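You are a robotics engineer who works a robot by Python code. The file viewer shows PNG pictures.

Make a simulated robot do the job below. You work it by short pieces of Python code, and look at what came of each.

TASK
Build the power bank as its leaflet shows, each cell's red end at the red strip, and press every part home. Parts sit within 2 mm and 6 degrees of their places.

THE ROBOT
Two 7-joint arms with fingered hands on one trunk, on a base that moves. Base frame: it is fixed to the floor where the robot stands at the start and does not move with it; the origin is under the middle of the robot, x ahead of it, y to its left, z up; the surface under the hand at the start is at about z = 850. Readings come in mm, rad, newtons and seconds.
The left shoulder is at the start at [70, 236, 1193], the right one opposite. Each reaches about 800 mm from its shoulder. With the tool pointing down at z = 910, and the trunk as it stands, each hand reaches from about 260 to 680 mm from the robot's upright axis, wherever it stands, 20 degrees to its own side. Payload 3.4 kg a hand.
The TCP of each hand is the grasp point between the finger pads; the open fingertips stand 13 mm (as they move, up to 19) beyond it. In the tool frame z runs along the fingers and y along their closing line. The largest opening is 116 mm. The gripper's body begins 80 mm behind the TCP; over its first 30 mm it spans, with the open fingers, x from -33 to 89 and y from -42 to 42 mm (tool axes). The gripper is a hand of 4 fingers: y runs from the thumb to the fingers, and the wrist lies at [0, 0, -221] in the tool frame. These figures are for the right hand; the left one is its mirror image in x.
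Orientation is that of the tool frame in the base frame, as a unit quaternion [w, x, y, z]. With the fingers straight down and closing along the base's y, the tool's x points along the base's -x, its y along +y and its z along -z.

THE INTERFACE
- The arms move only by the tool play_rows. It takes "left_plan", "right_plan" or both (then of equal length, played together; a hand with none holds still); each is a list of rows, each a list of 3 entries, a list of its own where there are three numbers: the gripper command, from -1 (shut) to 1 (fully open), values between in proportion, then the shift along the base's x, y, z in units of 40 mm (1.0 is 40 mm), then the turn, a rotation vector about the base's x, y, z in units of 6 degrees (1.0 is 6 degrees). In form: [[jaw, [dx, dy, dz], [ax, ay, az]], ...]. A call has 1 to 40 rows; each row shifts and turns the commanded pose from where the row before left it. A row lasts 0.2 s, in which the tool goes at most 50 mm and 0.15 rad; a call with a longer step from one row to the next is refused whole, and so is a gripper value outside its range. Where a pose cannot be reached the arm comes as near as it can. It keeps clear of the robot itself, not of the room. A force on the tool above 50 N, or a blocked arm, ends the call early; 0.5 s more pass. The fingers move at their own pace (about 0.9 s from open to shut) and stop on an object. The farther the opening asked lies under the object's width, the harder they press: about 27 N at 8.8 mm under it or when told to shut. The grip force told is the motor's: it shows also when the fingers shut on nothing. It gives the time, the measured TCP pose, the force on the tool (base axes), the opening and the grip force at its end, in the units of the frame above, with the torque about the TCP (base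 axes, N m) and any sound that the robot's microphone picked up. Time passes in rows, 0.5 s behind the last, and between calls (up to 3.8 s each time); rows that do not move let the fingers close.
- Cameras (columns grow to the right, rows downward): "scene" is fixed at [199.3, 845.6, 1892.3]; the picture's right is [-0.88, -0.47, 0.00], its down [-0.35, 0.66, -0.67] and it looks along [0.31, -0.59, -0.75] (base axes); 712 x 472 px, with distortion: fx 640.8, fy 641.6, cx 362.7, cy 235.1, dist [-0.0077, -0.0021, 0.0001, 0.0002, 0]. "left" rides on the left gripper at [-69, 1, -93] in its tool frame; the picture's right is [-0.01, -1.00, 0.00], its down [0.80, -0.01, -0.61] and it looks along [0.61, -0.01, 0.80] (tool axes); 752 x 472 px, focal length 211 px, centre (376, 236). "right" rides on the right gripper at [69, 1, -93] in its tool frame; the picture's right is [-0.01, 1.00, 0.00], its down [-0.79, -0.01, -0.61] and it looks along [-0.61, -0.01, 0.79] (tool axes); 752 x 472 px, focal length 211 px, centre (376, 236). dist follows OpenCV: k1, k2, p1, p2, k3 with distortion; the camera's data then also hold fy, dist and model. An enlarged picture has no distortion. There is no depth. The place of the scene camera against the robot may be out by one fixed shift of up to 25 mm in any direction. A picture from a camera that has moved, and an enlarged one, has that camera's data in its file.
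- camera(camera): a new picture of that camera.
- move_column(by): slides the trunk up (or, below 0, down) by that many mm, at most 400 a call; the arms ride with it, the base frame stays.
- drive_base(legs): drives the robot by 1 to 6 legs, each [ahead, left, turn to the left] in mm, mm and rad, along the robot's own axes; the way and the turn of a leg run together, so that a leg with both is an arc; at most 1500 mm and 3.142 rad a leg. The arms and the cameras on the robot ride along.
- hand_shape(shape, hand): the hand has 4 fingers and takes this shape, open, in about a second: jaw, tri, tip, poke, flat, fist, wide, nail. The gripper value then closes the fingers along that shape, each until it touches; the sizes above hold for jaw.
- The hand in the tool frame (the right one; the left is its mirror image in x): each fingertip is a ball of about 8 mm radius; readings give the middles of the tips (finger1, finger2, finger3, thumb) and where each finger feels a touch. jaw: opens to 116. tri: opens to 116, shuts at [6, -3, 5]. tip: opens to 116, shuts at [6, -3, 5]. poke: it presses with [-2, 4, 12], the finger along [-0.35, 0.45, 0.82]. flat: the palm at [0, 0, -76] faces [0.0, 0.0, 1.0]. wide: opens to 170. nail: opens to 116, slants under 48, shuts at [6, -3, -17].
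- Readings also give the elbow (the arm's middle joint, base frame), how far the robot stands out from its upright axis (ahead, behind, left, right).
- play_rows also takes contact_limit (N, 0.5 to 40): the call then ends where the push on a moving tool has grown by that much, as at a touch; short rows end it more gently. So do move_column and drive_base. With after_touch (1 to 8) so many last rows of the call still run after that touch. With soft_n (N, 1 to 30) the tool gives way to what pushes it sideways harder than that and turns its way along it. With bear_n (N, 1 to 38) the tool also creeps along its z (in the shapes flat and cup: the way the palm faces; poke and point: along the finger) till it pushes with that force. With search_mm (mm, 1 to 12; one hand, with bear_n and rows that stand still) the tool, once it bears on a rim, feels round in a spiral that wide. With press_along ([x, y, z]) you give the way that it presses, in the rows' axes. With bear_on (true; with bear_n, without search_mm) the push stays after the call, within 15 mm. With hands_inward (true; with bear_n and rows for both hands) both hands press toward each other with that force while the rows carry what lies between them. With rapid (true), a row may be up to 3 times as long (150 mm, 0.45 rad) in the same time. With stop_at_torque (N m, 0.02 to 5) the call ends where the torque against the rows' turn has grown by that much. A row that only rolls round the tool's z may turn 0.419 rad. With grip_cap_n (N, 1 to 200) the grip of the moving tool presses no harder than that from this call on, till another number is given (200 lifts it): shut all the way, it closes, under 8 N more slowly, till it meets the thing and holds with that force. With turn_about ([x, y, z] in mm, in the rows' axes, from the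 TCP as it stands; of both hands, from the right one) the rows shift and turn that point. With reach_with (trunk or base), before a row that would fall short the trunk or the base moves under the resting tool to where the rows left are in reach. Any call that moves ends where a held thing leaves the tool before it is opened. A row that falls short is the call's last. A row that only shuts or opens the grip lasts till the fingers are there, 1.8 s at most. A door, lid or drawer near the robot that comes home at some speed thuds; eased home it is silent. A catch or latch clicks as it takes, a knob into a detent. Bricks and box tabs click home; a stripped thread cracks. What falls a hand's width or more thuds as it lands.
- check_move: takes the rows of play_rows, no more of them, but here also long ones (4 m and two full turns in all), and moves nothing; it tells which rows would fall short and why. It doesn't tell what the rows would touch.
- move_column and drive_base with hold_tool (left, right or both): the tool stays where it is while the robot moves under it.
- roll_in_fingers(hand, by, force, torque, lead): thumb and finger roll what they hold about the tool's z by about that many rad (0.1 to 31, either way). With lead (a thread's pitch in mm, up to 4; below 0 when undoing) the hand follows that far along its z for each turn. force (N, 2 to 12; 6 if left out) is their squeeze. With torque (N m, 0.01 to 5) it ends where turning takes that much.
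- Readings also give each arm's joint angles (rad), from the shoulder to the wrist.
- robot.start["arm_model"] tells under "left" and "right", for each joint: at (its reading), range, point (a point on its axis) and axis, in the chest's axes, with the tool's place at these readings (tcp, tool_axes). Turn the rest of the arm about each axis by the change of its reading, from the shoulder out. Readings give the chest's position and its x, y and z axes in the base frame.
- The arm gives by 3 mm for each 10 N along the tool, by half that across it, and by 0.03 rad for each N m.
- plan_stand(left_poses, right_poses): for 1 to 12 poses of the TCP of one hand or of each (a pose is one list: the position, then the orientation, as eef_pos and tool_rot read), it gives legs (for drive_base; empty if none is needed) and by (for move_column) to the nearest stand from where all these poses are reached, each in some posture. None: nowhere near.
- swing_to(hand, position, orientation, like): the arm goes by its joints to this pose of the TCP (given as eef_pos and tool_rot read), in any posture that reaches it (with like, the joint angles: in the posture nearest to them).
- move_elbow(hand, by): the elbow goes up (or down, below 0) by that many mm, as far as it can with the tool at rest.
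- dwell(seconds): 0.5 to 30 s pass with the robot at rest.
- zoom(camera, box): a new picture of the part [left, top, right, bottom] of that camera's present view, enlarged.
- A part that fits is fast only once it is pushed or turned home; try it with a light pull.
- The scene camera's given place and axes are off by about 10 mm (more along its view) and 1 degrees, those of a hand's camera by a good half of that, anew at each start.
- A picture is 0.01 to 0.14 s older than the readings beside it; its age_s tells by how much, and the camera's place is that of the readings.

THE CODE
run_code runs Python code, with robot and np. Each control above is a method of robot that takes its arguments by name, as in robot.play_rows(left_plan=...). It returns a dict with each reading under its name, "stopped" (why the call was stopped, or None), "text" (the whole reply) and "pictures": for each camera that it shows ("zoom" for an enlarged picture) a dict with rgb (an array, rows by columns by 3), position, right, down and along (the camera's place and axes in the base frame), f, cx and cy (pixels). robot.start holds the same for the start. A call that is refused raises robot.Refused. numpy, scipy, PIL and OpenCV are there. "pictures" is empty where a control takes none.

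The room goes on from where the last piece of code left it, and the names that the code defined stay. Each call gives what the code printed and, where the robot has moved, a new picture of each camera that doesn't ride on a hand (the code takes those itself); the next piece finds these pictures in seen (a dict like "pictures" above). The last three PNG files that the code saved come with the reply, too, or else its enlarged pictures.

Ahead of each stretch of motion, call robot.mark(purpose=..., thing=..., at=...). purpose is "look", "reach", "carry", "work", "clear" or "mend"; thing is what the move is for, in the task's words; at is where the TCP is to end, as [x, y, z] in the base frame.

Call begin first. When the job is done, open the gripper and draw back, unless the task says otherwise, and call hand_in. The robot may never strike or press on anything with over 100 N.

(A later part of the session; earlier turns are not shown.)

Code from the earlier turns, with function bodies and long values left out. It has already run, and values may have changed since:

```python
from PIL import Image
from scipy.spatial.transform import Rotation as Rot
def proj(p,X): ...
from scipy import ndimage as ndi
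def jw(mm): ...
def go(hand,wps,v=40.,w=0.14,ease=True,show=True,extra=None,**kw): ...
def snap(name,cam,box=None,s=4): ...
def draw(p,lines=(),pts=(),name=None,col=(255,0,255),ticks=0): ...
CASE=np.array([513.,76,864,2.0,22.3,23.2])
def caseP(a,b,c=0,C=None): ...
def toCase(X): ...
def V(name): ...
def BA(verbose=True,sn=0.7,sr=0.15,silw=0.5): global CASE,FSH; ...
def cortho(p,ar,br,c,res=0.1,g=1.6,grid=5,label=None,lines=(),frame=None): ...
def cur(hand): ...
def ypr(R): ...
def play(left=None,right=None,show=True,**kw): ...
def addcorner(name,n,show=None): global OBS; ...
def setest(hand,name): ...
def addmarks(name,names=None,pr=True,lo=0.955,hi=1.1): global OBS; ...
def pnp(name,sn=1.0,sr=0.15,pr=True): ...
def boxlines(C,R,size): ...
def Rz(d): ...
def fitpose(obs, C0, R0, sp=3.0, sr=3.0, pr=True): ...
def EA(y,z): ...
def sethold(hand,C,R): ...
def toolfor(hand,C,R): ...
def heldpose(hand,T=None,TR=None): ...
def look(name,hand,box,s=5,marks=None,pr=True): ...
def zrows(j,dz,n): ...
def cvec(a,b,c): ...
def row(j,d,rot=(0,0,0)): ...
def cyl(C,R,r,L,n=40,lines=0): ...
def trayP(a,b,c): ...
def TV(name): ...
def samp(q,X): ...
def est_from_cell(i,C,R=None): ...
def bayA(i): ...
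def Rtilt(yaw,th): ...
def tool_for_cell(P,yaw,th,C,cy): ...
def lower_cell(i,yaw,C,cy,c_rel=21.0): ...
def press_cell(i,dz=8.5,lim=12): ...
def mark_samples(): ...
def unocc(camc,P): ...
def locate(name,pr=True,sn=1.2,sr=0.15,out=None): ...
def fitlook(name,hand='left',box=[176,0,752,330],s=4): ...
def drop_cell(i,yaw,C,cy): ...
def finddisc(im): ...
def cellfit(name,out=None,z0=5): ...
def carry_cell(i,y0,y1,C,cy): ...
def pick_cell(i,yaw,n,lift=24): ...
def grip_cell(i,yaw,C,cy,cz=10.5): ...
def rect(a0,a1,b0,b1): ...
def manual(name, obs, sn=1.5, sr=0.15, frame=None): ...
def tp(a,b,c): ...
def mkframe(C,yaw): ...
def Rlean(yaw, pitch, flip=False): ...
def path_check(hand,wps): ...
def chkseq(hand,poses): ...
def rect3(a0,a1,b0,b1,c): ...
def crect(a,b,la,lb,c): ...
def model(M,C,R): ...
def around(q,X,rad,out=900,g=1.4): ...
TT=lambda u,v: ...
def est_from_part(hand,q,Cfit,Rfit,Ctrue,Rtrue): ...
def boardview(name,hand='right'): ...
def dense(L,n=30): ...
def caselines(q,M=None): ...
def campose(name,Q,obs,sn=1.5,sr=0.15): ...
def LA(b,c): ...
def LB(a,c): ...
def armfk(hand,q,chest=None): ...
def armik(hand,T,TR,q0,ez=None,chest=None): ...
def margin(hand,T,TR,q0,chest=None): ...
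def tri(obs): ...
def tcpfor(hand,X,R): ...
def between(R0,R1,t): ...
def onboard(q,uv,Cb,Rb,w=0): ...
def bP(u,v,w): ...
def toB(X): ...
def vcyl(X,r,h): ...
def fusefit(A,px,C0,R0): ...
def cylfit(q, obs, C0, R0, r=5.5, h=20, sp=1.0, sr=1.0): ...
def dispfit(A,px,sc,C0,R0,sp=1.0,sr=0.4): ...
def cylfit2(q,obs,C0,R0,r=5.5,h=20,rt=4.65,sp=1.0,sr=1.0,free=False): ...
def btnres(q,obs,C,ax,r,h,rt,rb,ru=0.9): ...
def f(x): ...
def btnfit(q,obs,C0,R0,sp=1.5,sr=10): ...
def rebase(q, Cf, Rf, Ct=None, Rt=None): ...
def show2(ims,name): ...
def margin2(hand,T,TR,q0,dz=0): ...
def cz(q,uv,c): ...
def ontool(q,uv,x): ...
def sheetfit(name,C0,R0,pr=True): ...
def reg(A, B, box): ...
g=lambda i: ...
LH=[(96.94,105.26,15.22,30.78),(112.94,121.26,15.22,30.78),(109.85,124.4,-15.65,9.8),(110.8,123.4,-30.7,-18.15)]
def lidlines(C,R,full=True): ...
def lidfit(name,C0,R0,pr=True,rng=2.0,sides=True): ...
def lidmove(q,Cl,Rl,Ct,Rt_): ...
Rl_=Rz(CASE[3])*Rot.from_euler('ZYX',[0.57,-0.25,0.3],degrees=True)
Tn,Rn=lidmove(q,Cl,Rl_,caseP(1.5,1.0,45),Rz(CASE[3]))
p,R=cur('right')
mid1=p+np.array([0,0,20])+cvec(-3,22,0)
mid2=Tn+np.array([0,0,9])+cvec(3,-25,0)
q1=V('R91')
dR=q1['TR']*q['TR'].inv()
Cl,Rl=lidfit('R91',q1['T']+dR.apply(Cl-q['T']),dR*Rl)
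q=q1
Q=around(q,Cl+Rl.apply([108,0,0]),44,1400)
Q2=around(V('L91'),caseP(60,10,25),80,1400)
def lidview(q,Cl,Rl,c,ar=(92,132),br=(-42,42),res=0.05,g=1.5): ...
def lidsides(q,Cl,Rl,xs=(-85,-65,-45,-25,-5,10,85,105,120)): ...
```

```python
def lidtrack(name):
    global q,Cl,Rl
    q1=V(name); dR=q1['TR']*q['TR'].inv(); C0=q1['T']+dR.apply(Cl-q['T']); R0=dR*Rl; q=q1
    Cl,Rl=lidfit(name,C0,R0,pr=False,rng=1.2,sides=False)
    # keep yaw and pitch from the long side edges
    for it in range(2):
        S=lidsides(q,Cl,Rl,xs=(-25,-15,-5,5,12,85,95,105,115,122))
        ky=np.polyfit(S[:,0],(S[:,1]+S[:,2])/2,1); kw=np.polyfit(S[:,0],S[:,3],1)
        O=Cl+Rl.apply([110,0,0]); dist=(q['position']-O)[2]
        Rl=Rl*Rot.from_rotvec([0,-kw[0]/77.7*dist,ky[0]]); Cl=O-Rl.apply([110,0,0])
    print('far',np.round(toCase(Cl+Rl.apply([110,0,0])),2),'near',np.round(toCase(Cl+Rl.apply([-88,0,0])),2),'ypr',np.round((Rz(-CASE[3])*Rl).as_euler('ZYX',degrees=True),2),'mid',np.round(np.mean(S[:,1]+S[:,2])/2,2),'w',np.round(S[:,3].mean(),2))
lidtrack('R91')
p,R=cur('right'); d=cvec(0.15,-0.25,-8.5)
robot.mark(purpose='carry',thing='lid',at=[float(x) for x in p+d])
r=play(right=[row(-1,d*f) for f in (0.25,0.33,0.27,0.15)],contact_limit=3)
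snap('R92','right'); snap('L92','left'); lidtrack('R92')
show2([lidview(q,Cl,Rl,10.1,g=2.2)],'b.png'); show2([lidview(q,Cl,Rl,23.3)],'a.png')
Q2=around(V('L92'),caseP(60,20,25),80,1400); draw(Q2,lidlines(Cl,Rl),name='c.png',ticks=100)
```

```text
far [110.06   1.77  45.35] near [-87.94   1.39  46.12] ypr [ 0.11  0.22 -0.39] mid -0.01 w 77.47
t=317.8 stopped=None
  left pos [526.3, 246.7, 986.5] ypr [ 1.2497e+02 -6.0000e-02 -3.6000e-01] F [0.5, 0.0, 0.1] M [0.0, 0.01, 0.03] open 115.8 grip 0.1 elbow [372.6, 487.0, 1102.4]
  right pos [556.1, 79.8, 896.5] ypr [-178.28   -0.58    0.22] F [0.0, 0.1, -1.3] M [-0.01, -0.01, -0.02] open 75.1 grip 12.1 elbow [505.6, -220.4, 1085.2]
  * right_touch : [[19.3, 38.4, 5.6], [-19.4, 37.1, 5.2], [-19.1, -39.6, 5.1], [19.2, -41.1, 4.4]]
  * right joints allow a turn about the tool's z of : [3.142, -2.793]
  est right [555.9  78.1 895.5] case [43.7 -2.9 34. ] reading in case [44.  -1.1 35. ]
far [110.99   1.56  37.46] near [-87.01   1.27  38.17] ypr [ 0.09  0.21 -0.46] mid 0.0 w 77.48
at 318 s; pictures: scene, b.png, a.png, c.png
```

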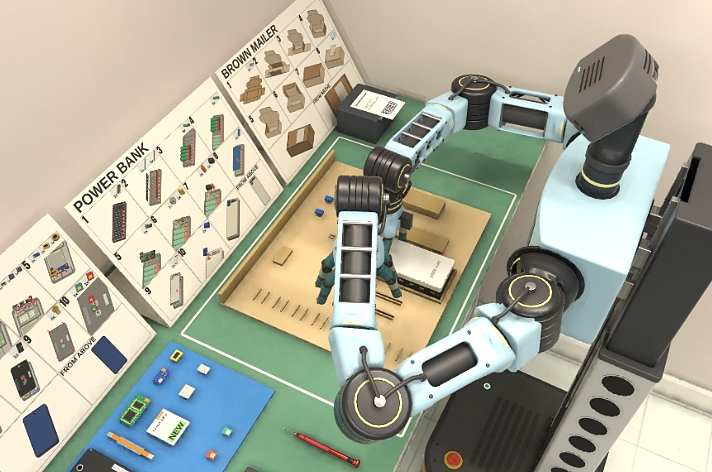

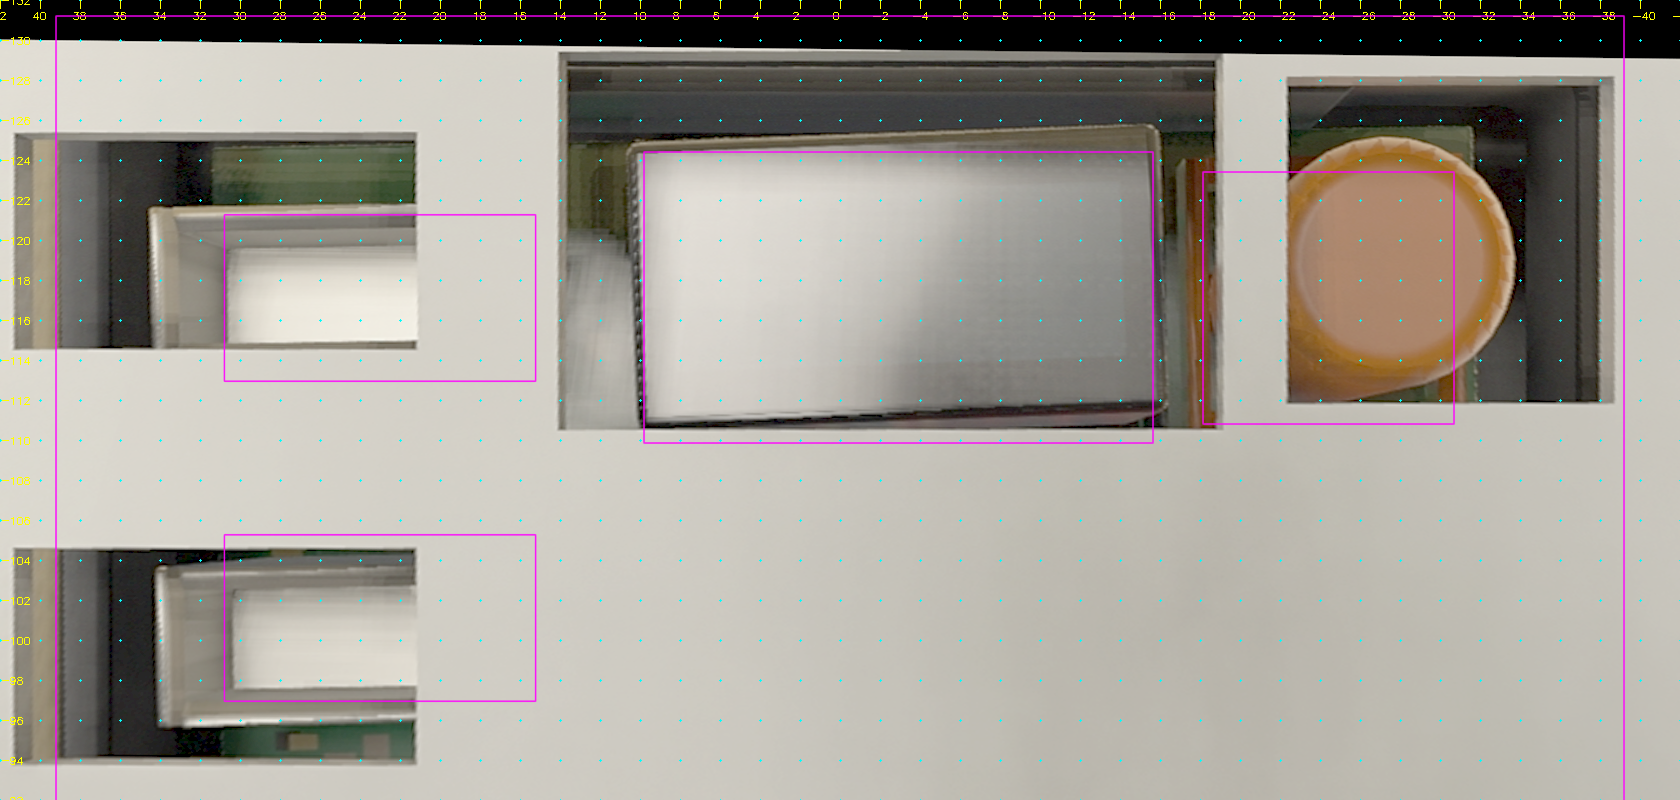

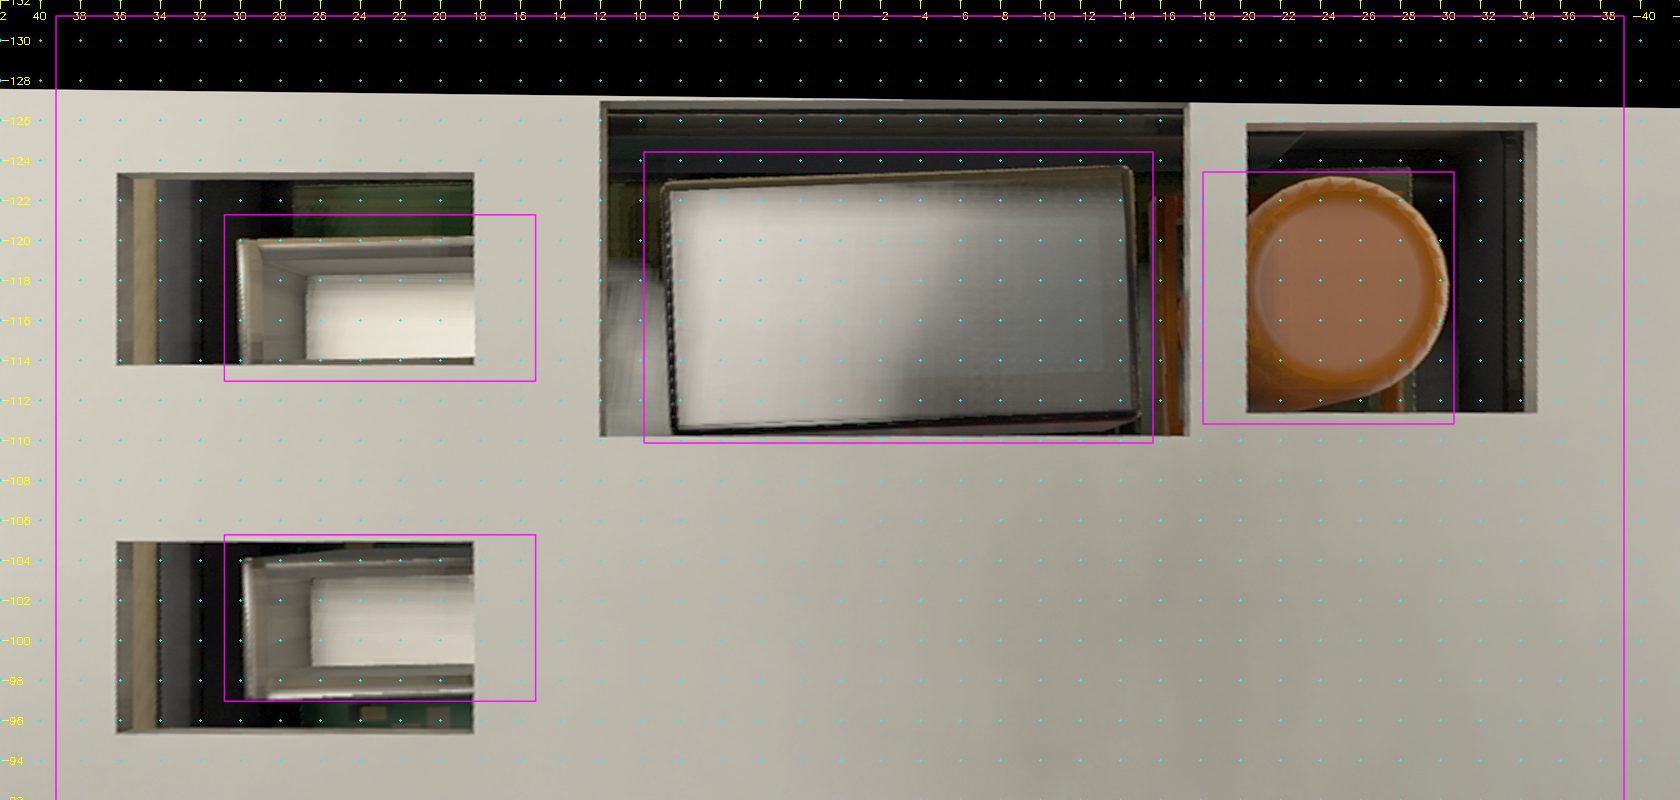

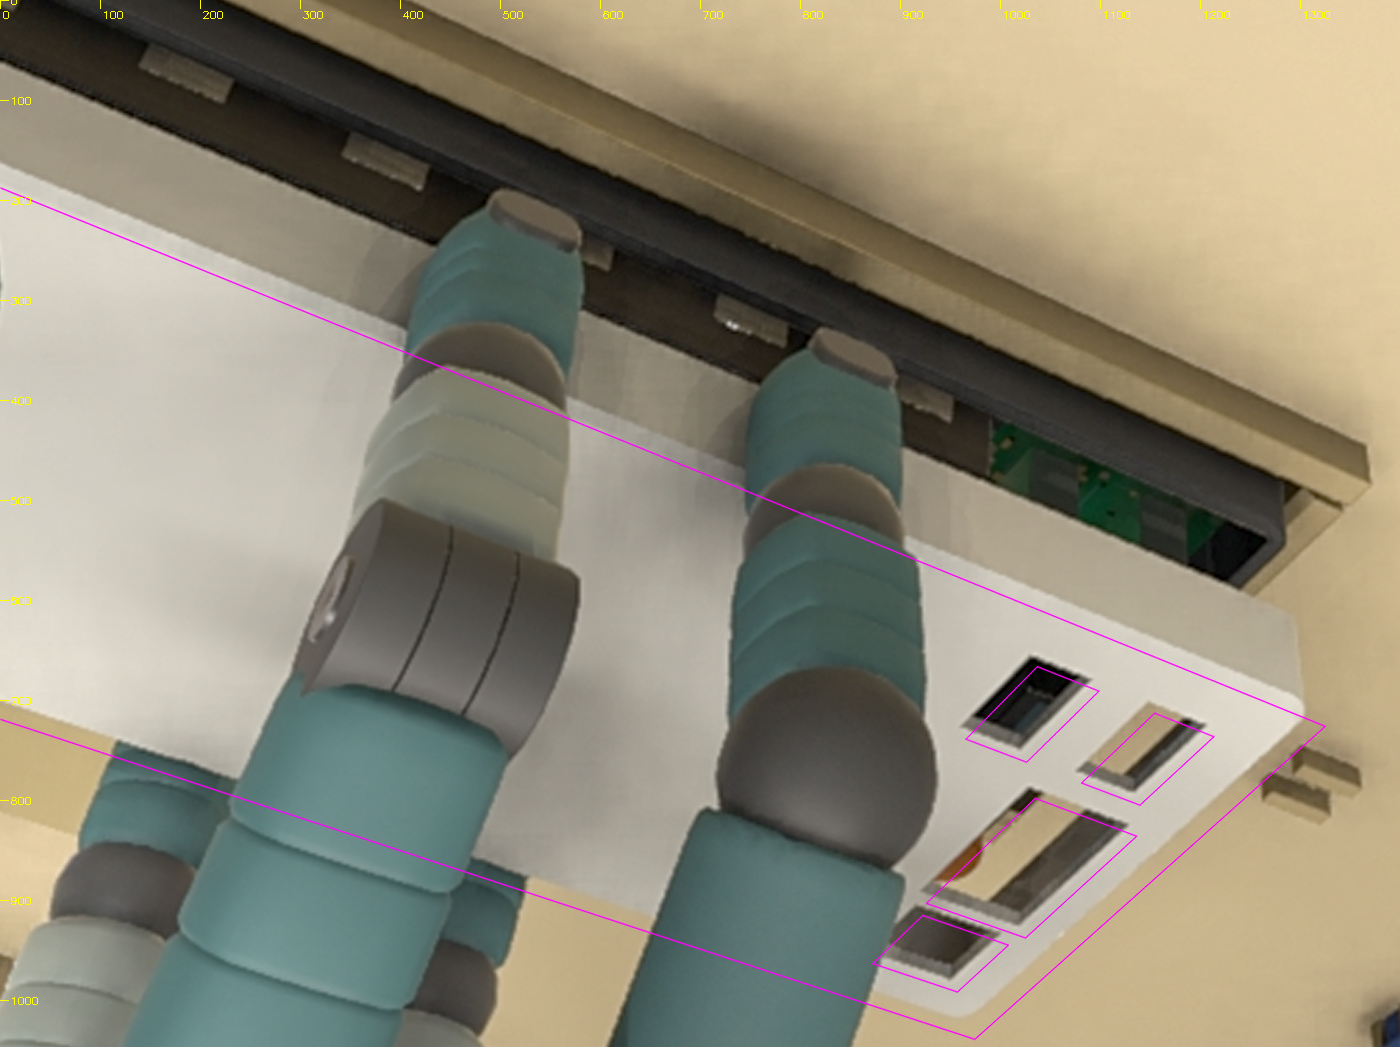

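```python
p,R=cur('right'); d=cvec(-0.1,-0.1,-8.0)
robot.mark(purpose='carry',thing='lid',at=[float(x) for x in p+d])
r=play(right=[row(-1,d/7) for f in range(7)],contact_limit=2.5)
snap('R93','right'); snap('L93','left'); lidtrack('R93')
show2([lidview(q,Cl,Rl,23.3)],'a.png')
Q2=around(V('L93'),caseP(60,20,25),80,1400); draw(Q2,lidlines(Cl,Rl),name='c.png',ticks=100)
```

```text
t=319.6 stopped=None
  left pos [526.3, 246.7, 986.5] ypr [ 1.2497e+02 -6.0000e-02 -3.6000e-01] F [0.0, 0.0, -0.3] M [0.03, 0.0, 0.0] open 115.8 grip 0.0 elbow [372.6, 487.0, 1102.4]
  right pos [555.8, 80.9, 888.6] ypr [-178.28   -0.69    0.33] F [0.2, 1.1, -0.5] M [0.0, -0.04, -0.01] open 75.1 grip 12.5 elbow [510.0, -221.8, 1082.5]
  * right_touch : [[18.7, 38.2, 4.4], [-18.9, 37.9, 5.5], [-18.8, -39.8, 5.0], [18.4, -40.4, 5.5]]
  * right joints allow a turn about the tool's z of : [3.142, -2.793]
  est right [555.8  78.  887.5] case [43.6 -3.  26. ] reading in case [43.7 -0.  27.1]
far [111.73   1.74  27.74] near [-86.27   1.32  28.37] ypr [ 0.12  0.18 -0.41] mid -0.02 w 77.52
at 320 s; pictures: scene, a.png, c.png
```

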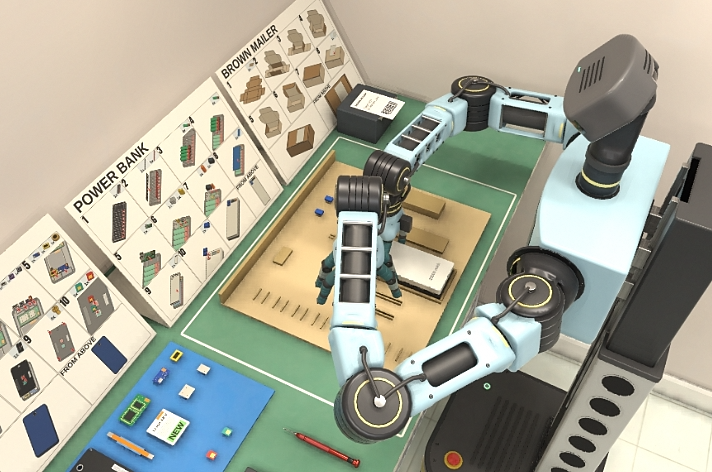

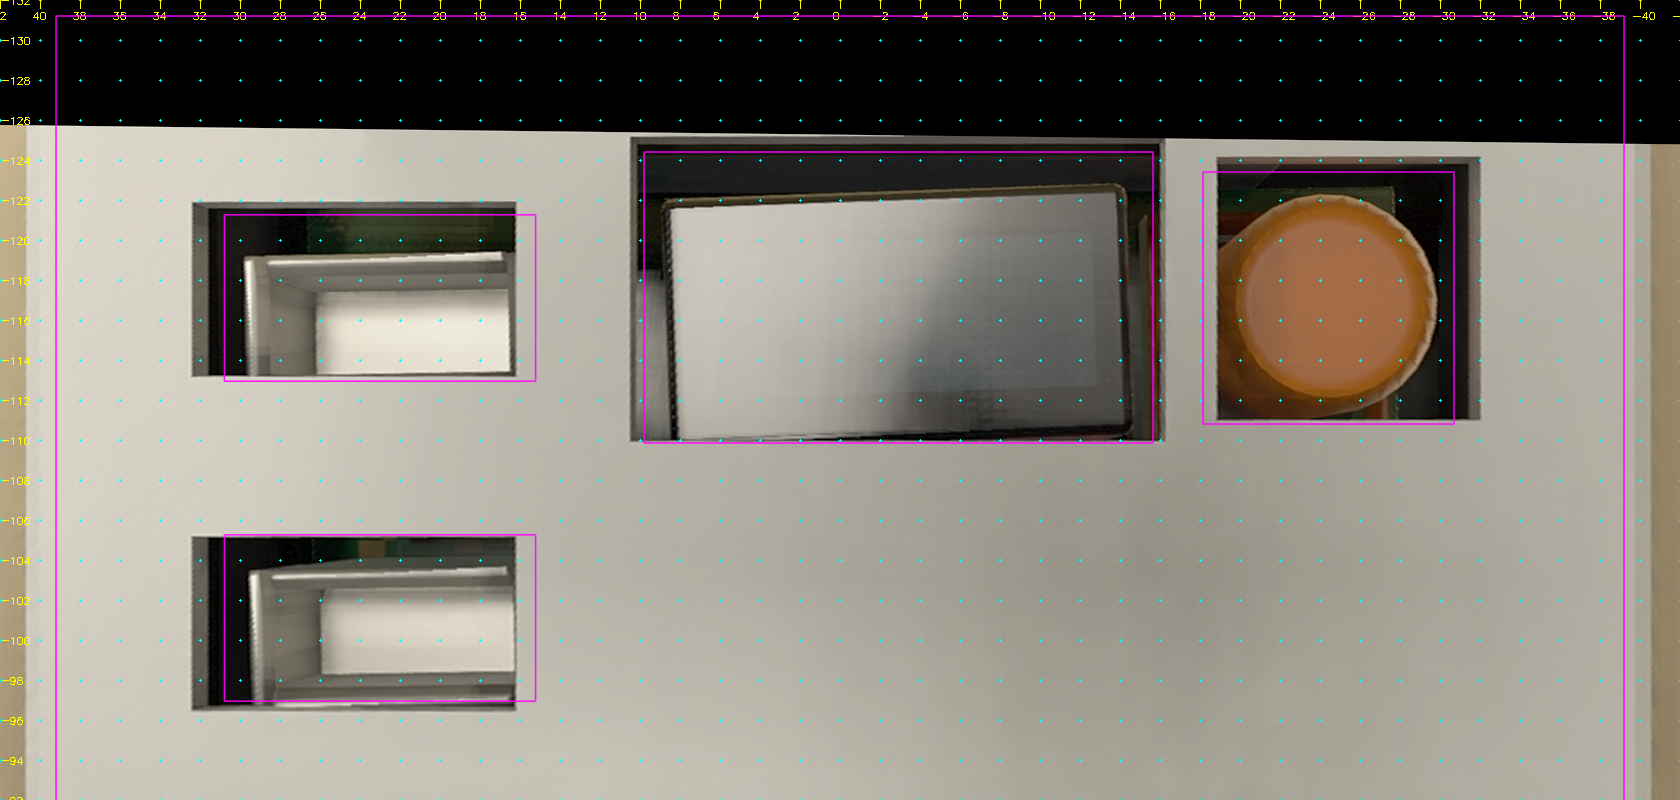

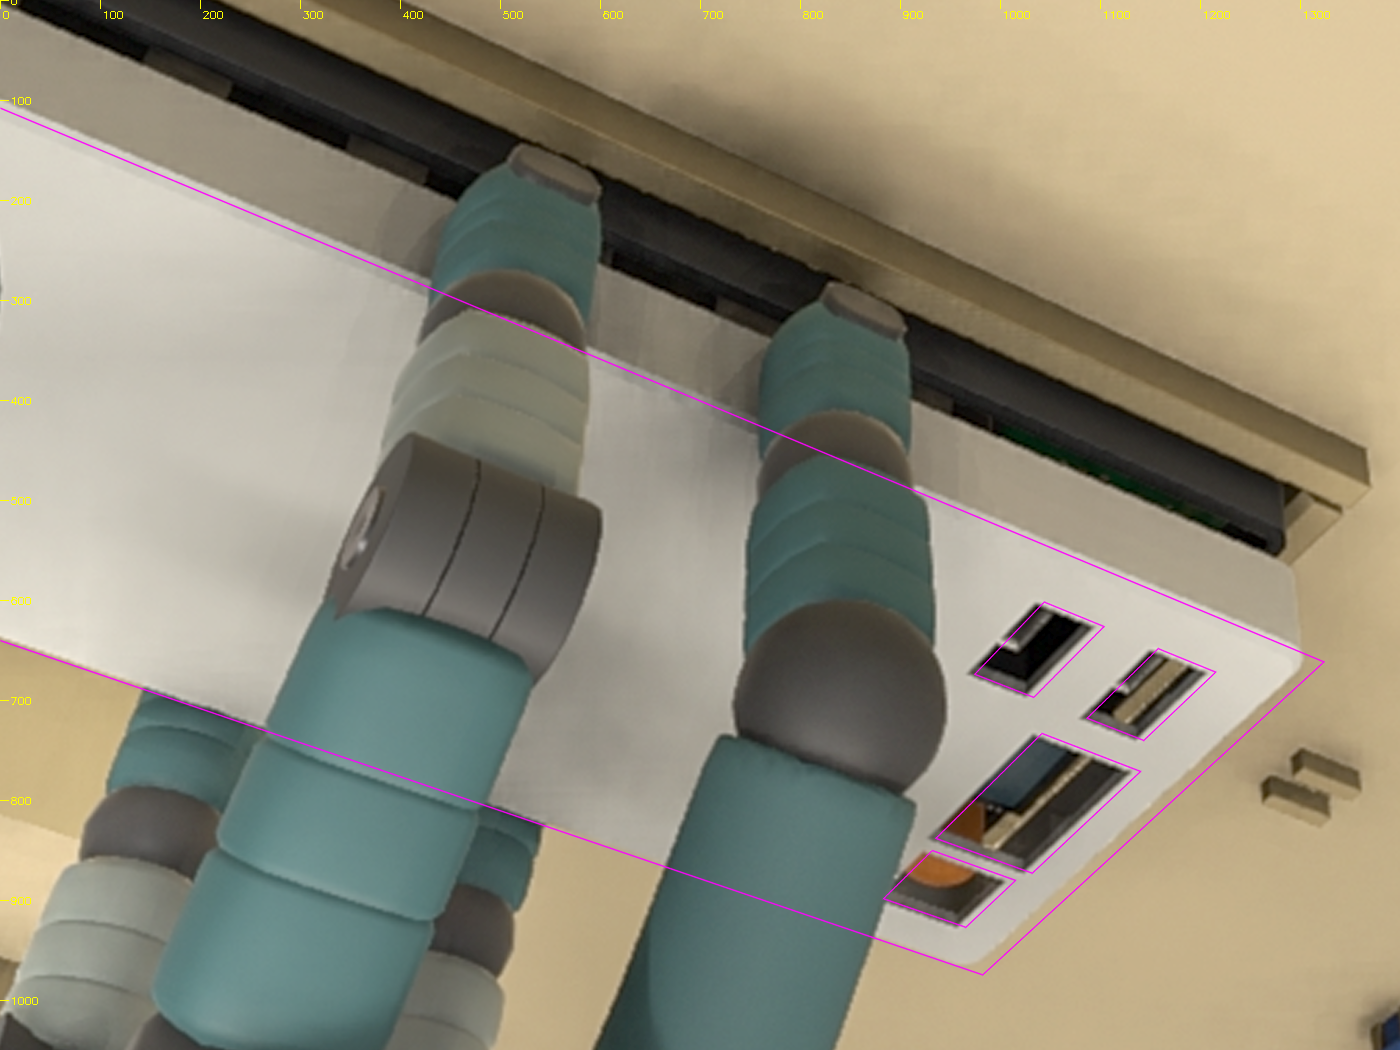

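```python
p,R=cur('right'); d=cvec(-0.95,0,-1.5)
robot.mark(purpose='carry',thing='lid',at=[float(x) for x in p+d])
r=play(right=[row(-1,cvec(-0.6,0,-0.5)),row(-1,cvec(-0.35,0,-1.0))],contact_limit=2.5)
snap('R94','right'); lidtrack('R94')
show2([lidview(q,Cl,Rl,23.0)],'a.png')
```

```text
t=320.4 stopped=None
  left pos [526.3, 246.7, 986.4] ypr [ 1.2497e+02 -6.0000e-02 -3.6000e-01] F [-0.2, 0.7, -0.3] M [0.02, 0.03, 0.0] open 115.8 grip 0.1 elbow [372.6, 487.0, 1102.4]
  right pos [554.1, 80.3, 886.9] ypr [-178.17   -0.35    0.34] F [-0.6, 0.2, -0.5] M [0.0, -0.02, -0.03] open 75.1 grip 11.8 elbow [507.4, -217.9, 1081.9]
  * right_touch : [[19.1, 37.7, 5.7], [-19.0, 38.1, 4.8], [-19.5, -40.4, 4.6], [19.3, -41.3, 5.3]]
  * right joints allow a turn about the tool's z of : [3.142, -2.793]
  est right [554.9  78.  886. ] case [42.7 -3.  24.5] reading in case [42.  -0.6 25.4]
far [110.04   1.06  27.65] near [-87.96   0.8   28.43] ypr [ 0.08  0.23 -0.55] mid -0.0 w 77.52
at 320 s; pictures: scene, a.png
```

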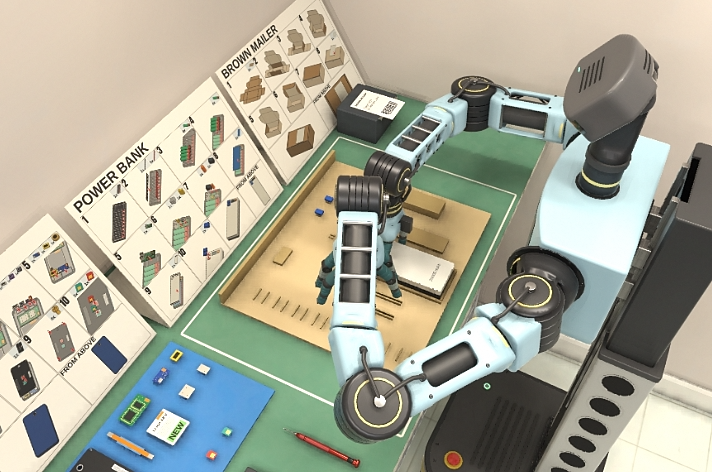

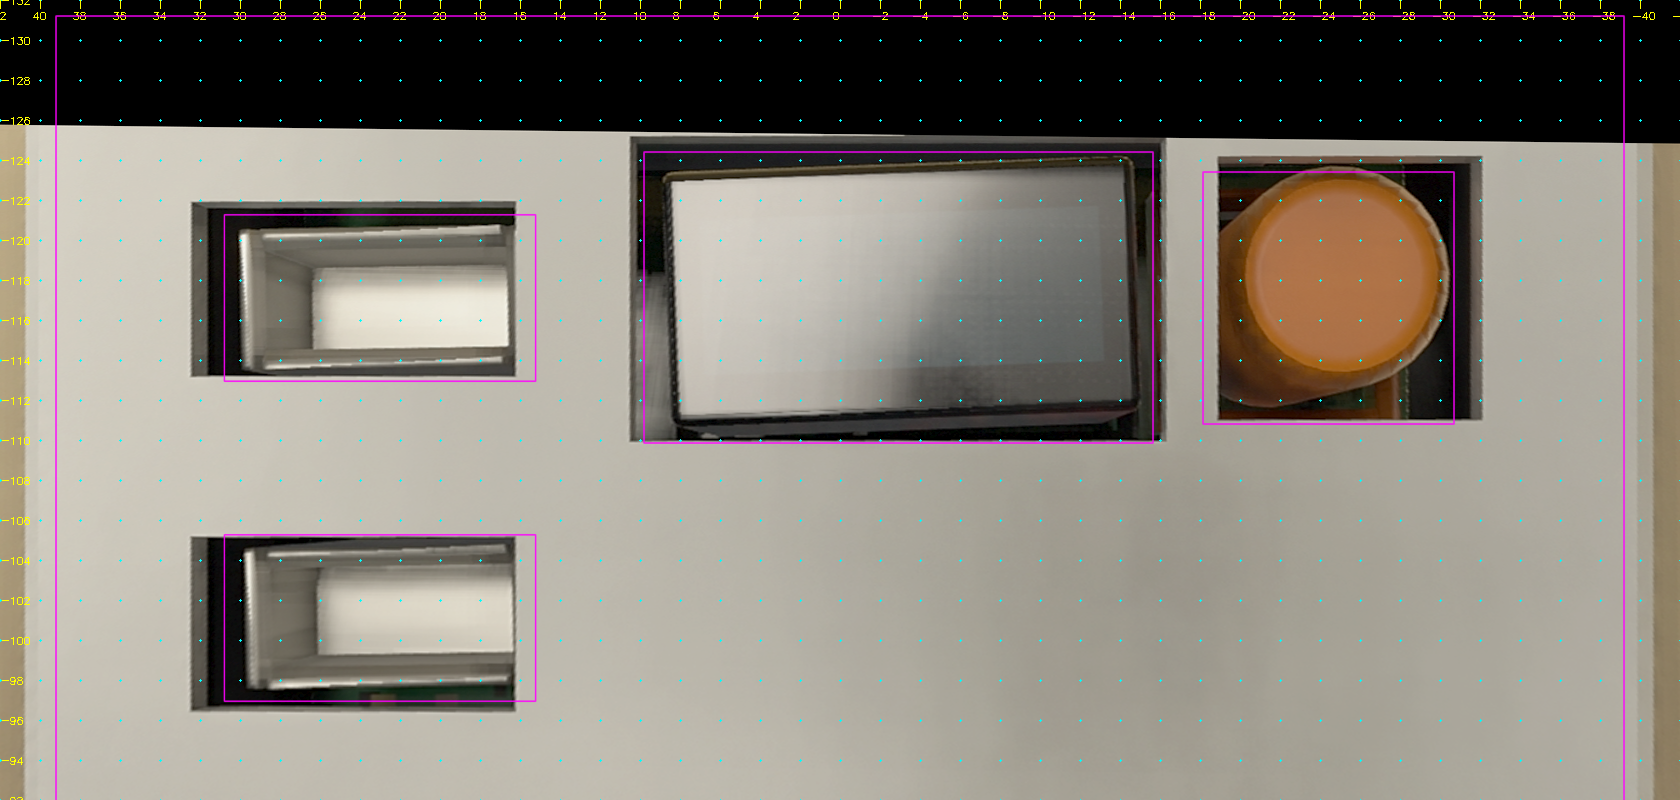

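```python
p,R=cur('right'); d=cvec(0.35,0,-5.5)
robot.mark(purpose='carry',thing='lid',at=[float(x) for x in p+d])
r=play(right=[row(-1,cvec(0.35,-0.1,-0.5))]+zrows(-1,-5.4,6),contact_limit=3)
snap('R95','right'); snap('L95','left'); lidtrack('R95')
show2([lidview(q,Cl,Rl,23.0)],'a.png')
Q2=around(V('L95'),caseP(60,20,25),80,1400); draw(Q2,name='c.png',ticks=100)
```

```text
t=322.4 stopped=stopped in row 7 (right hand): the force on the tool changed by as much as was asked; the commanded pose now lies on the row's line, as far along as the tool got
  left pos [526.4, 246.5, 985.2] ypr [ 1.2497e+02 -6.0000e-02 -3.6000e-01] F [0.1, -0.5, -1.0] M [0.01, -0.02, 0.02] open 115.8 grip 0.1 elbow [372.6, 487.0, 1102.4]
  right pos [556.1, 79.6, 883.8] ypr [-178.28   -0.58    0.34] F [-1.4, 1.4, -0.1] M [0.01, 0.0, -0.03] open 74.7 grip 11.7 elbow [509.1, -219.6, 1080.8]
  * right_touch : [[19.7, 37.8, 5.2], [-19.1, 38.1, 4.2], [-18.7, -40.8, 5.6], [18.1, -41.1, 4.7]]
  * right joints allow a turn about the tool's z of : [3.142, -2.793]
  * stopped in row 7 (right hand) : the force on the tool changed by as much as was asked; the commanded pose now lies on the row's line, as far along as the tool got
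  est right [556.1  79.6 883.8] case [44.  -1.3 22.3] reading in case [44.  -1.3 22.3]
far [110.78   1.22  24.  ] near [-87.22   1.4   25.11] ypr [-0.05  0.32 -0.4 ] mid 0.02 w 77.52
at 322 s; pictures: scene, a.png, c.png
```

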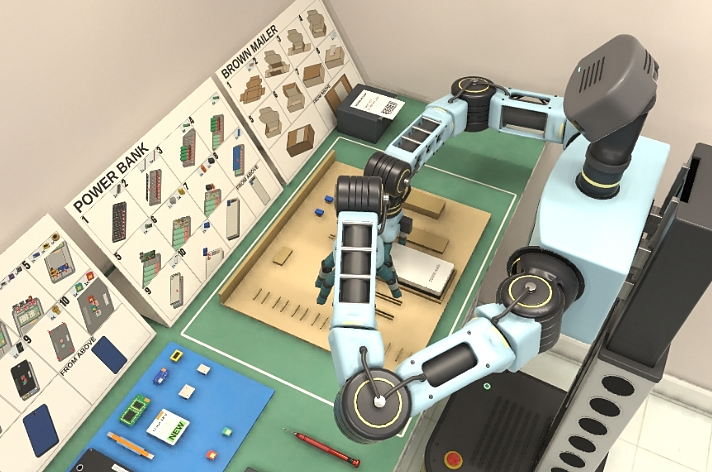

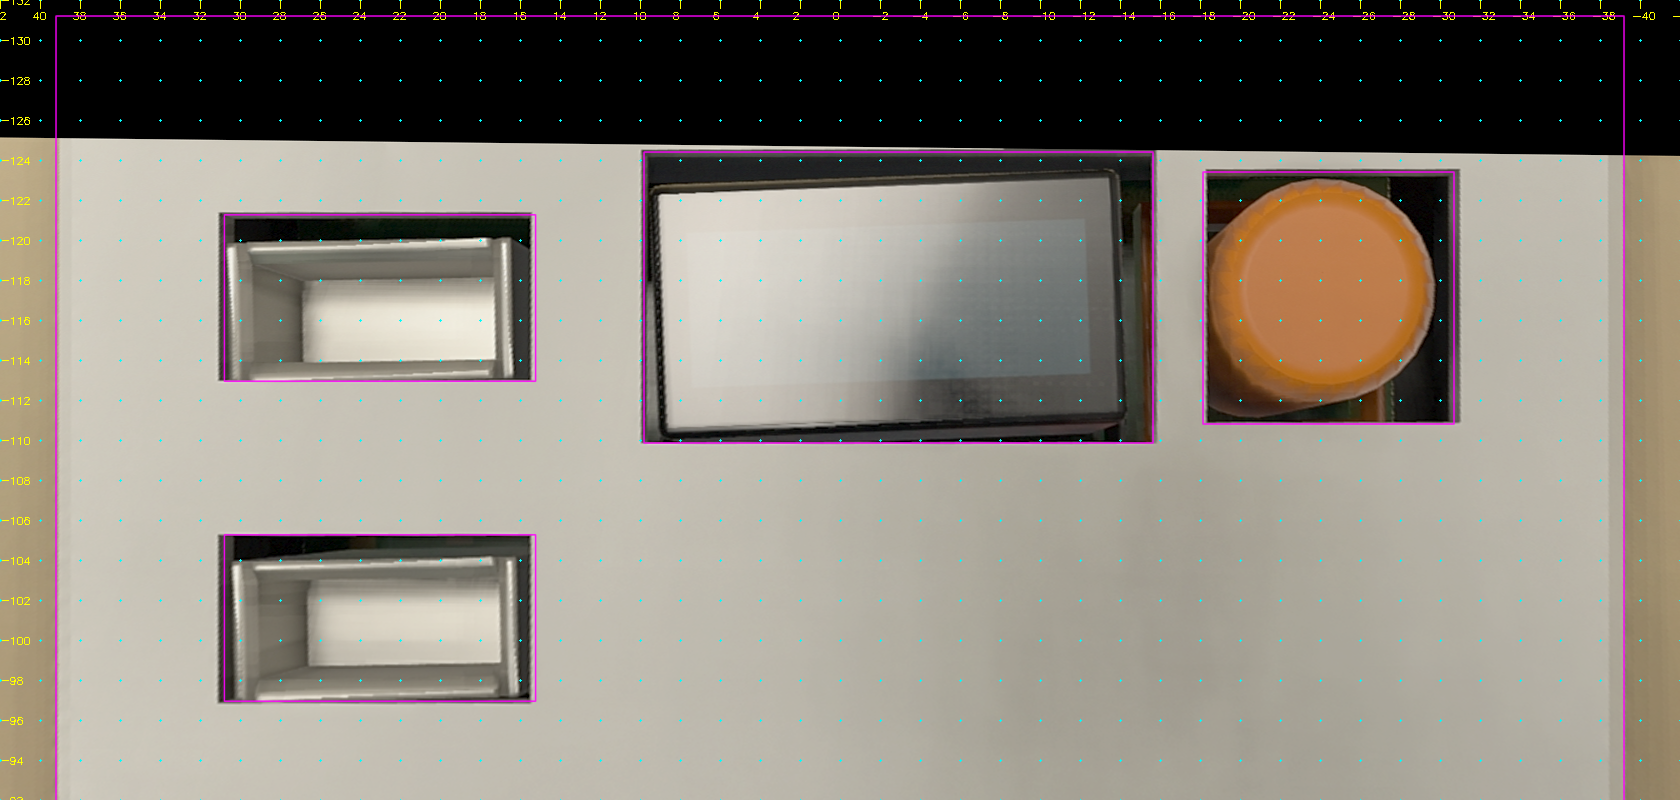

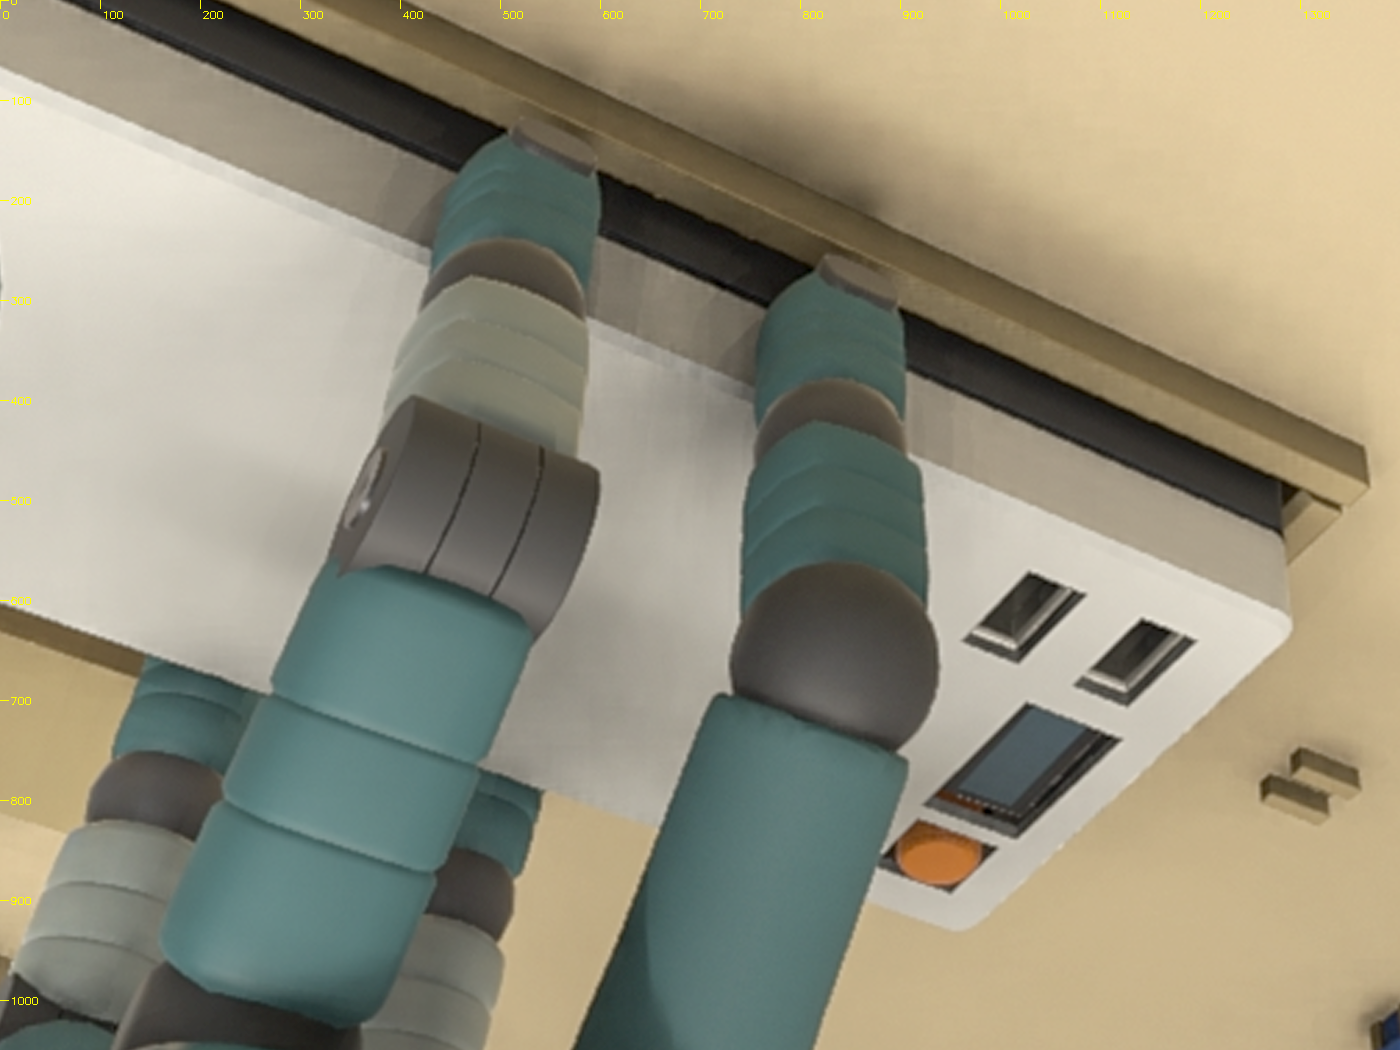

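```python
p,R=cur('right')
robot.mark(purpose='work',thing='lid',at=[float(x) for x in p+np.array([0,0,-1.5])])
r=play(right=[row(-1,cvec(-0.45,0.5,-0.5))]+zrows(-1,-6.0,5),contact_limit=10)
snap('R96','right'); snap('L96','left'); lidtrack('R96')
show2([lidview(q,Cl,Rl,23.0)],'a.png')
Q2=around(V('L96'),caseP(60,20,25),80,1400); draw(Q2,name='c.png',ticks=100)
```

```text
t=324.2 stopped=stopped in row 6 (right hand): the force on the tool changed by as much as was asked; the commanded pose now lies on the row's line, as far along as the tool got
  left pos [526.4, 246.3, 985.4] ypr [ 1.2497e+02 -6.0000e-02 -3.6000e-01] F [0.0, -0.5, -0.3] M [0.01, -0.02, 0.01] open 115.8 grip 0.0 elbow [372.6, 487.0, 1102.4]
  right pos [555.0, 80.3, 883.0] ypr [-178.17   -0.58    0.22] F [0.5, 0.1, 3.8] M [0.07, 0.01, 0.0] open 74.7 grip 12.6 elbow [506.9, -219.3, 1078.8]
  * right_touch : [[19.0, 38.2, 5.1], [-18.9, 38.0, 4.3], [-18.8, -39.9, 5.6], [18.5, -41.1, 3.9]]
  * right joints allow a turn about the tool's z of : [3.142, -2.793]
  * stopped in row 6 (right hand) : the force on the tool changed by as much as was asked; the commanded pose now lies on the row's line, as far along as the tool got
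  est right [555.   80.3 883. ] case [42.9 -0.6 21.5] reading in case [42.9 -0.6 21.5]
far [111.31   0.92  24.49] near [-86.69   0.86  25.92] ypr [ 0.02  0.42 -0.23] mid -0.0 w 77.56
at 324 s; pictures: scene, a.png, c.png
```

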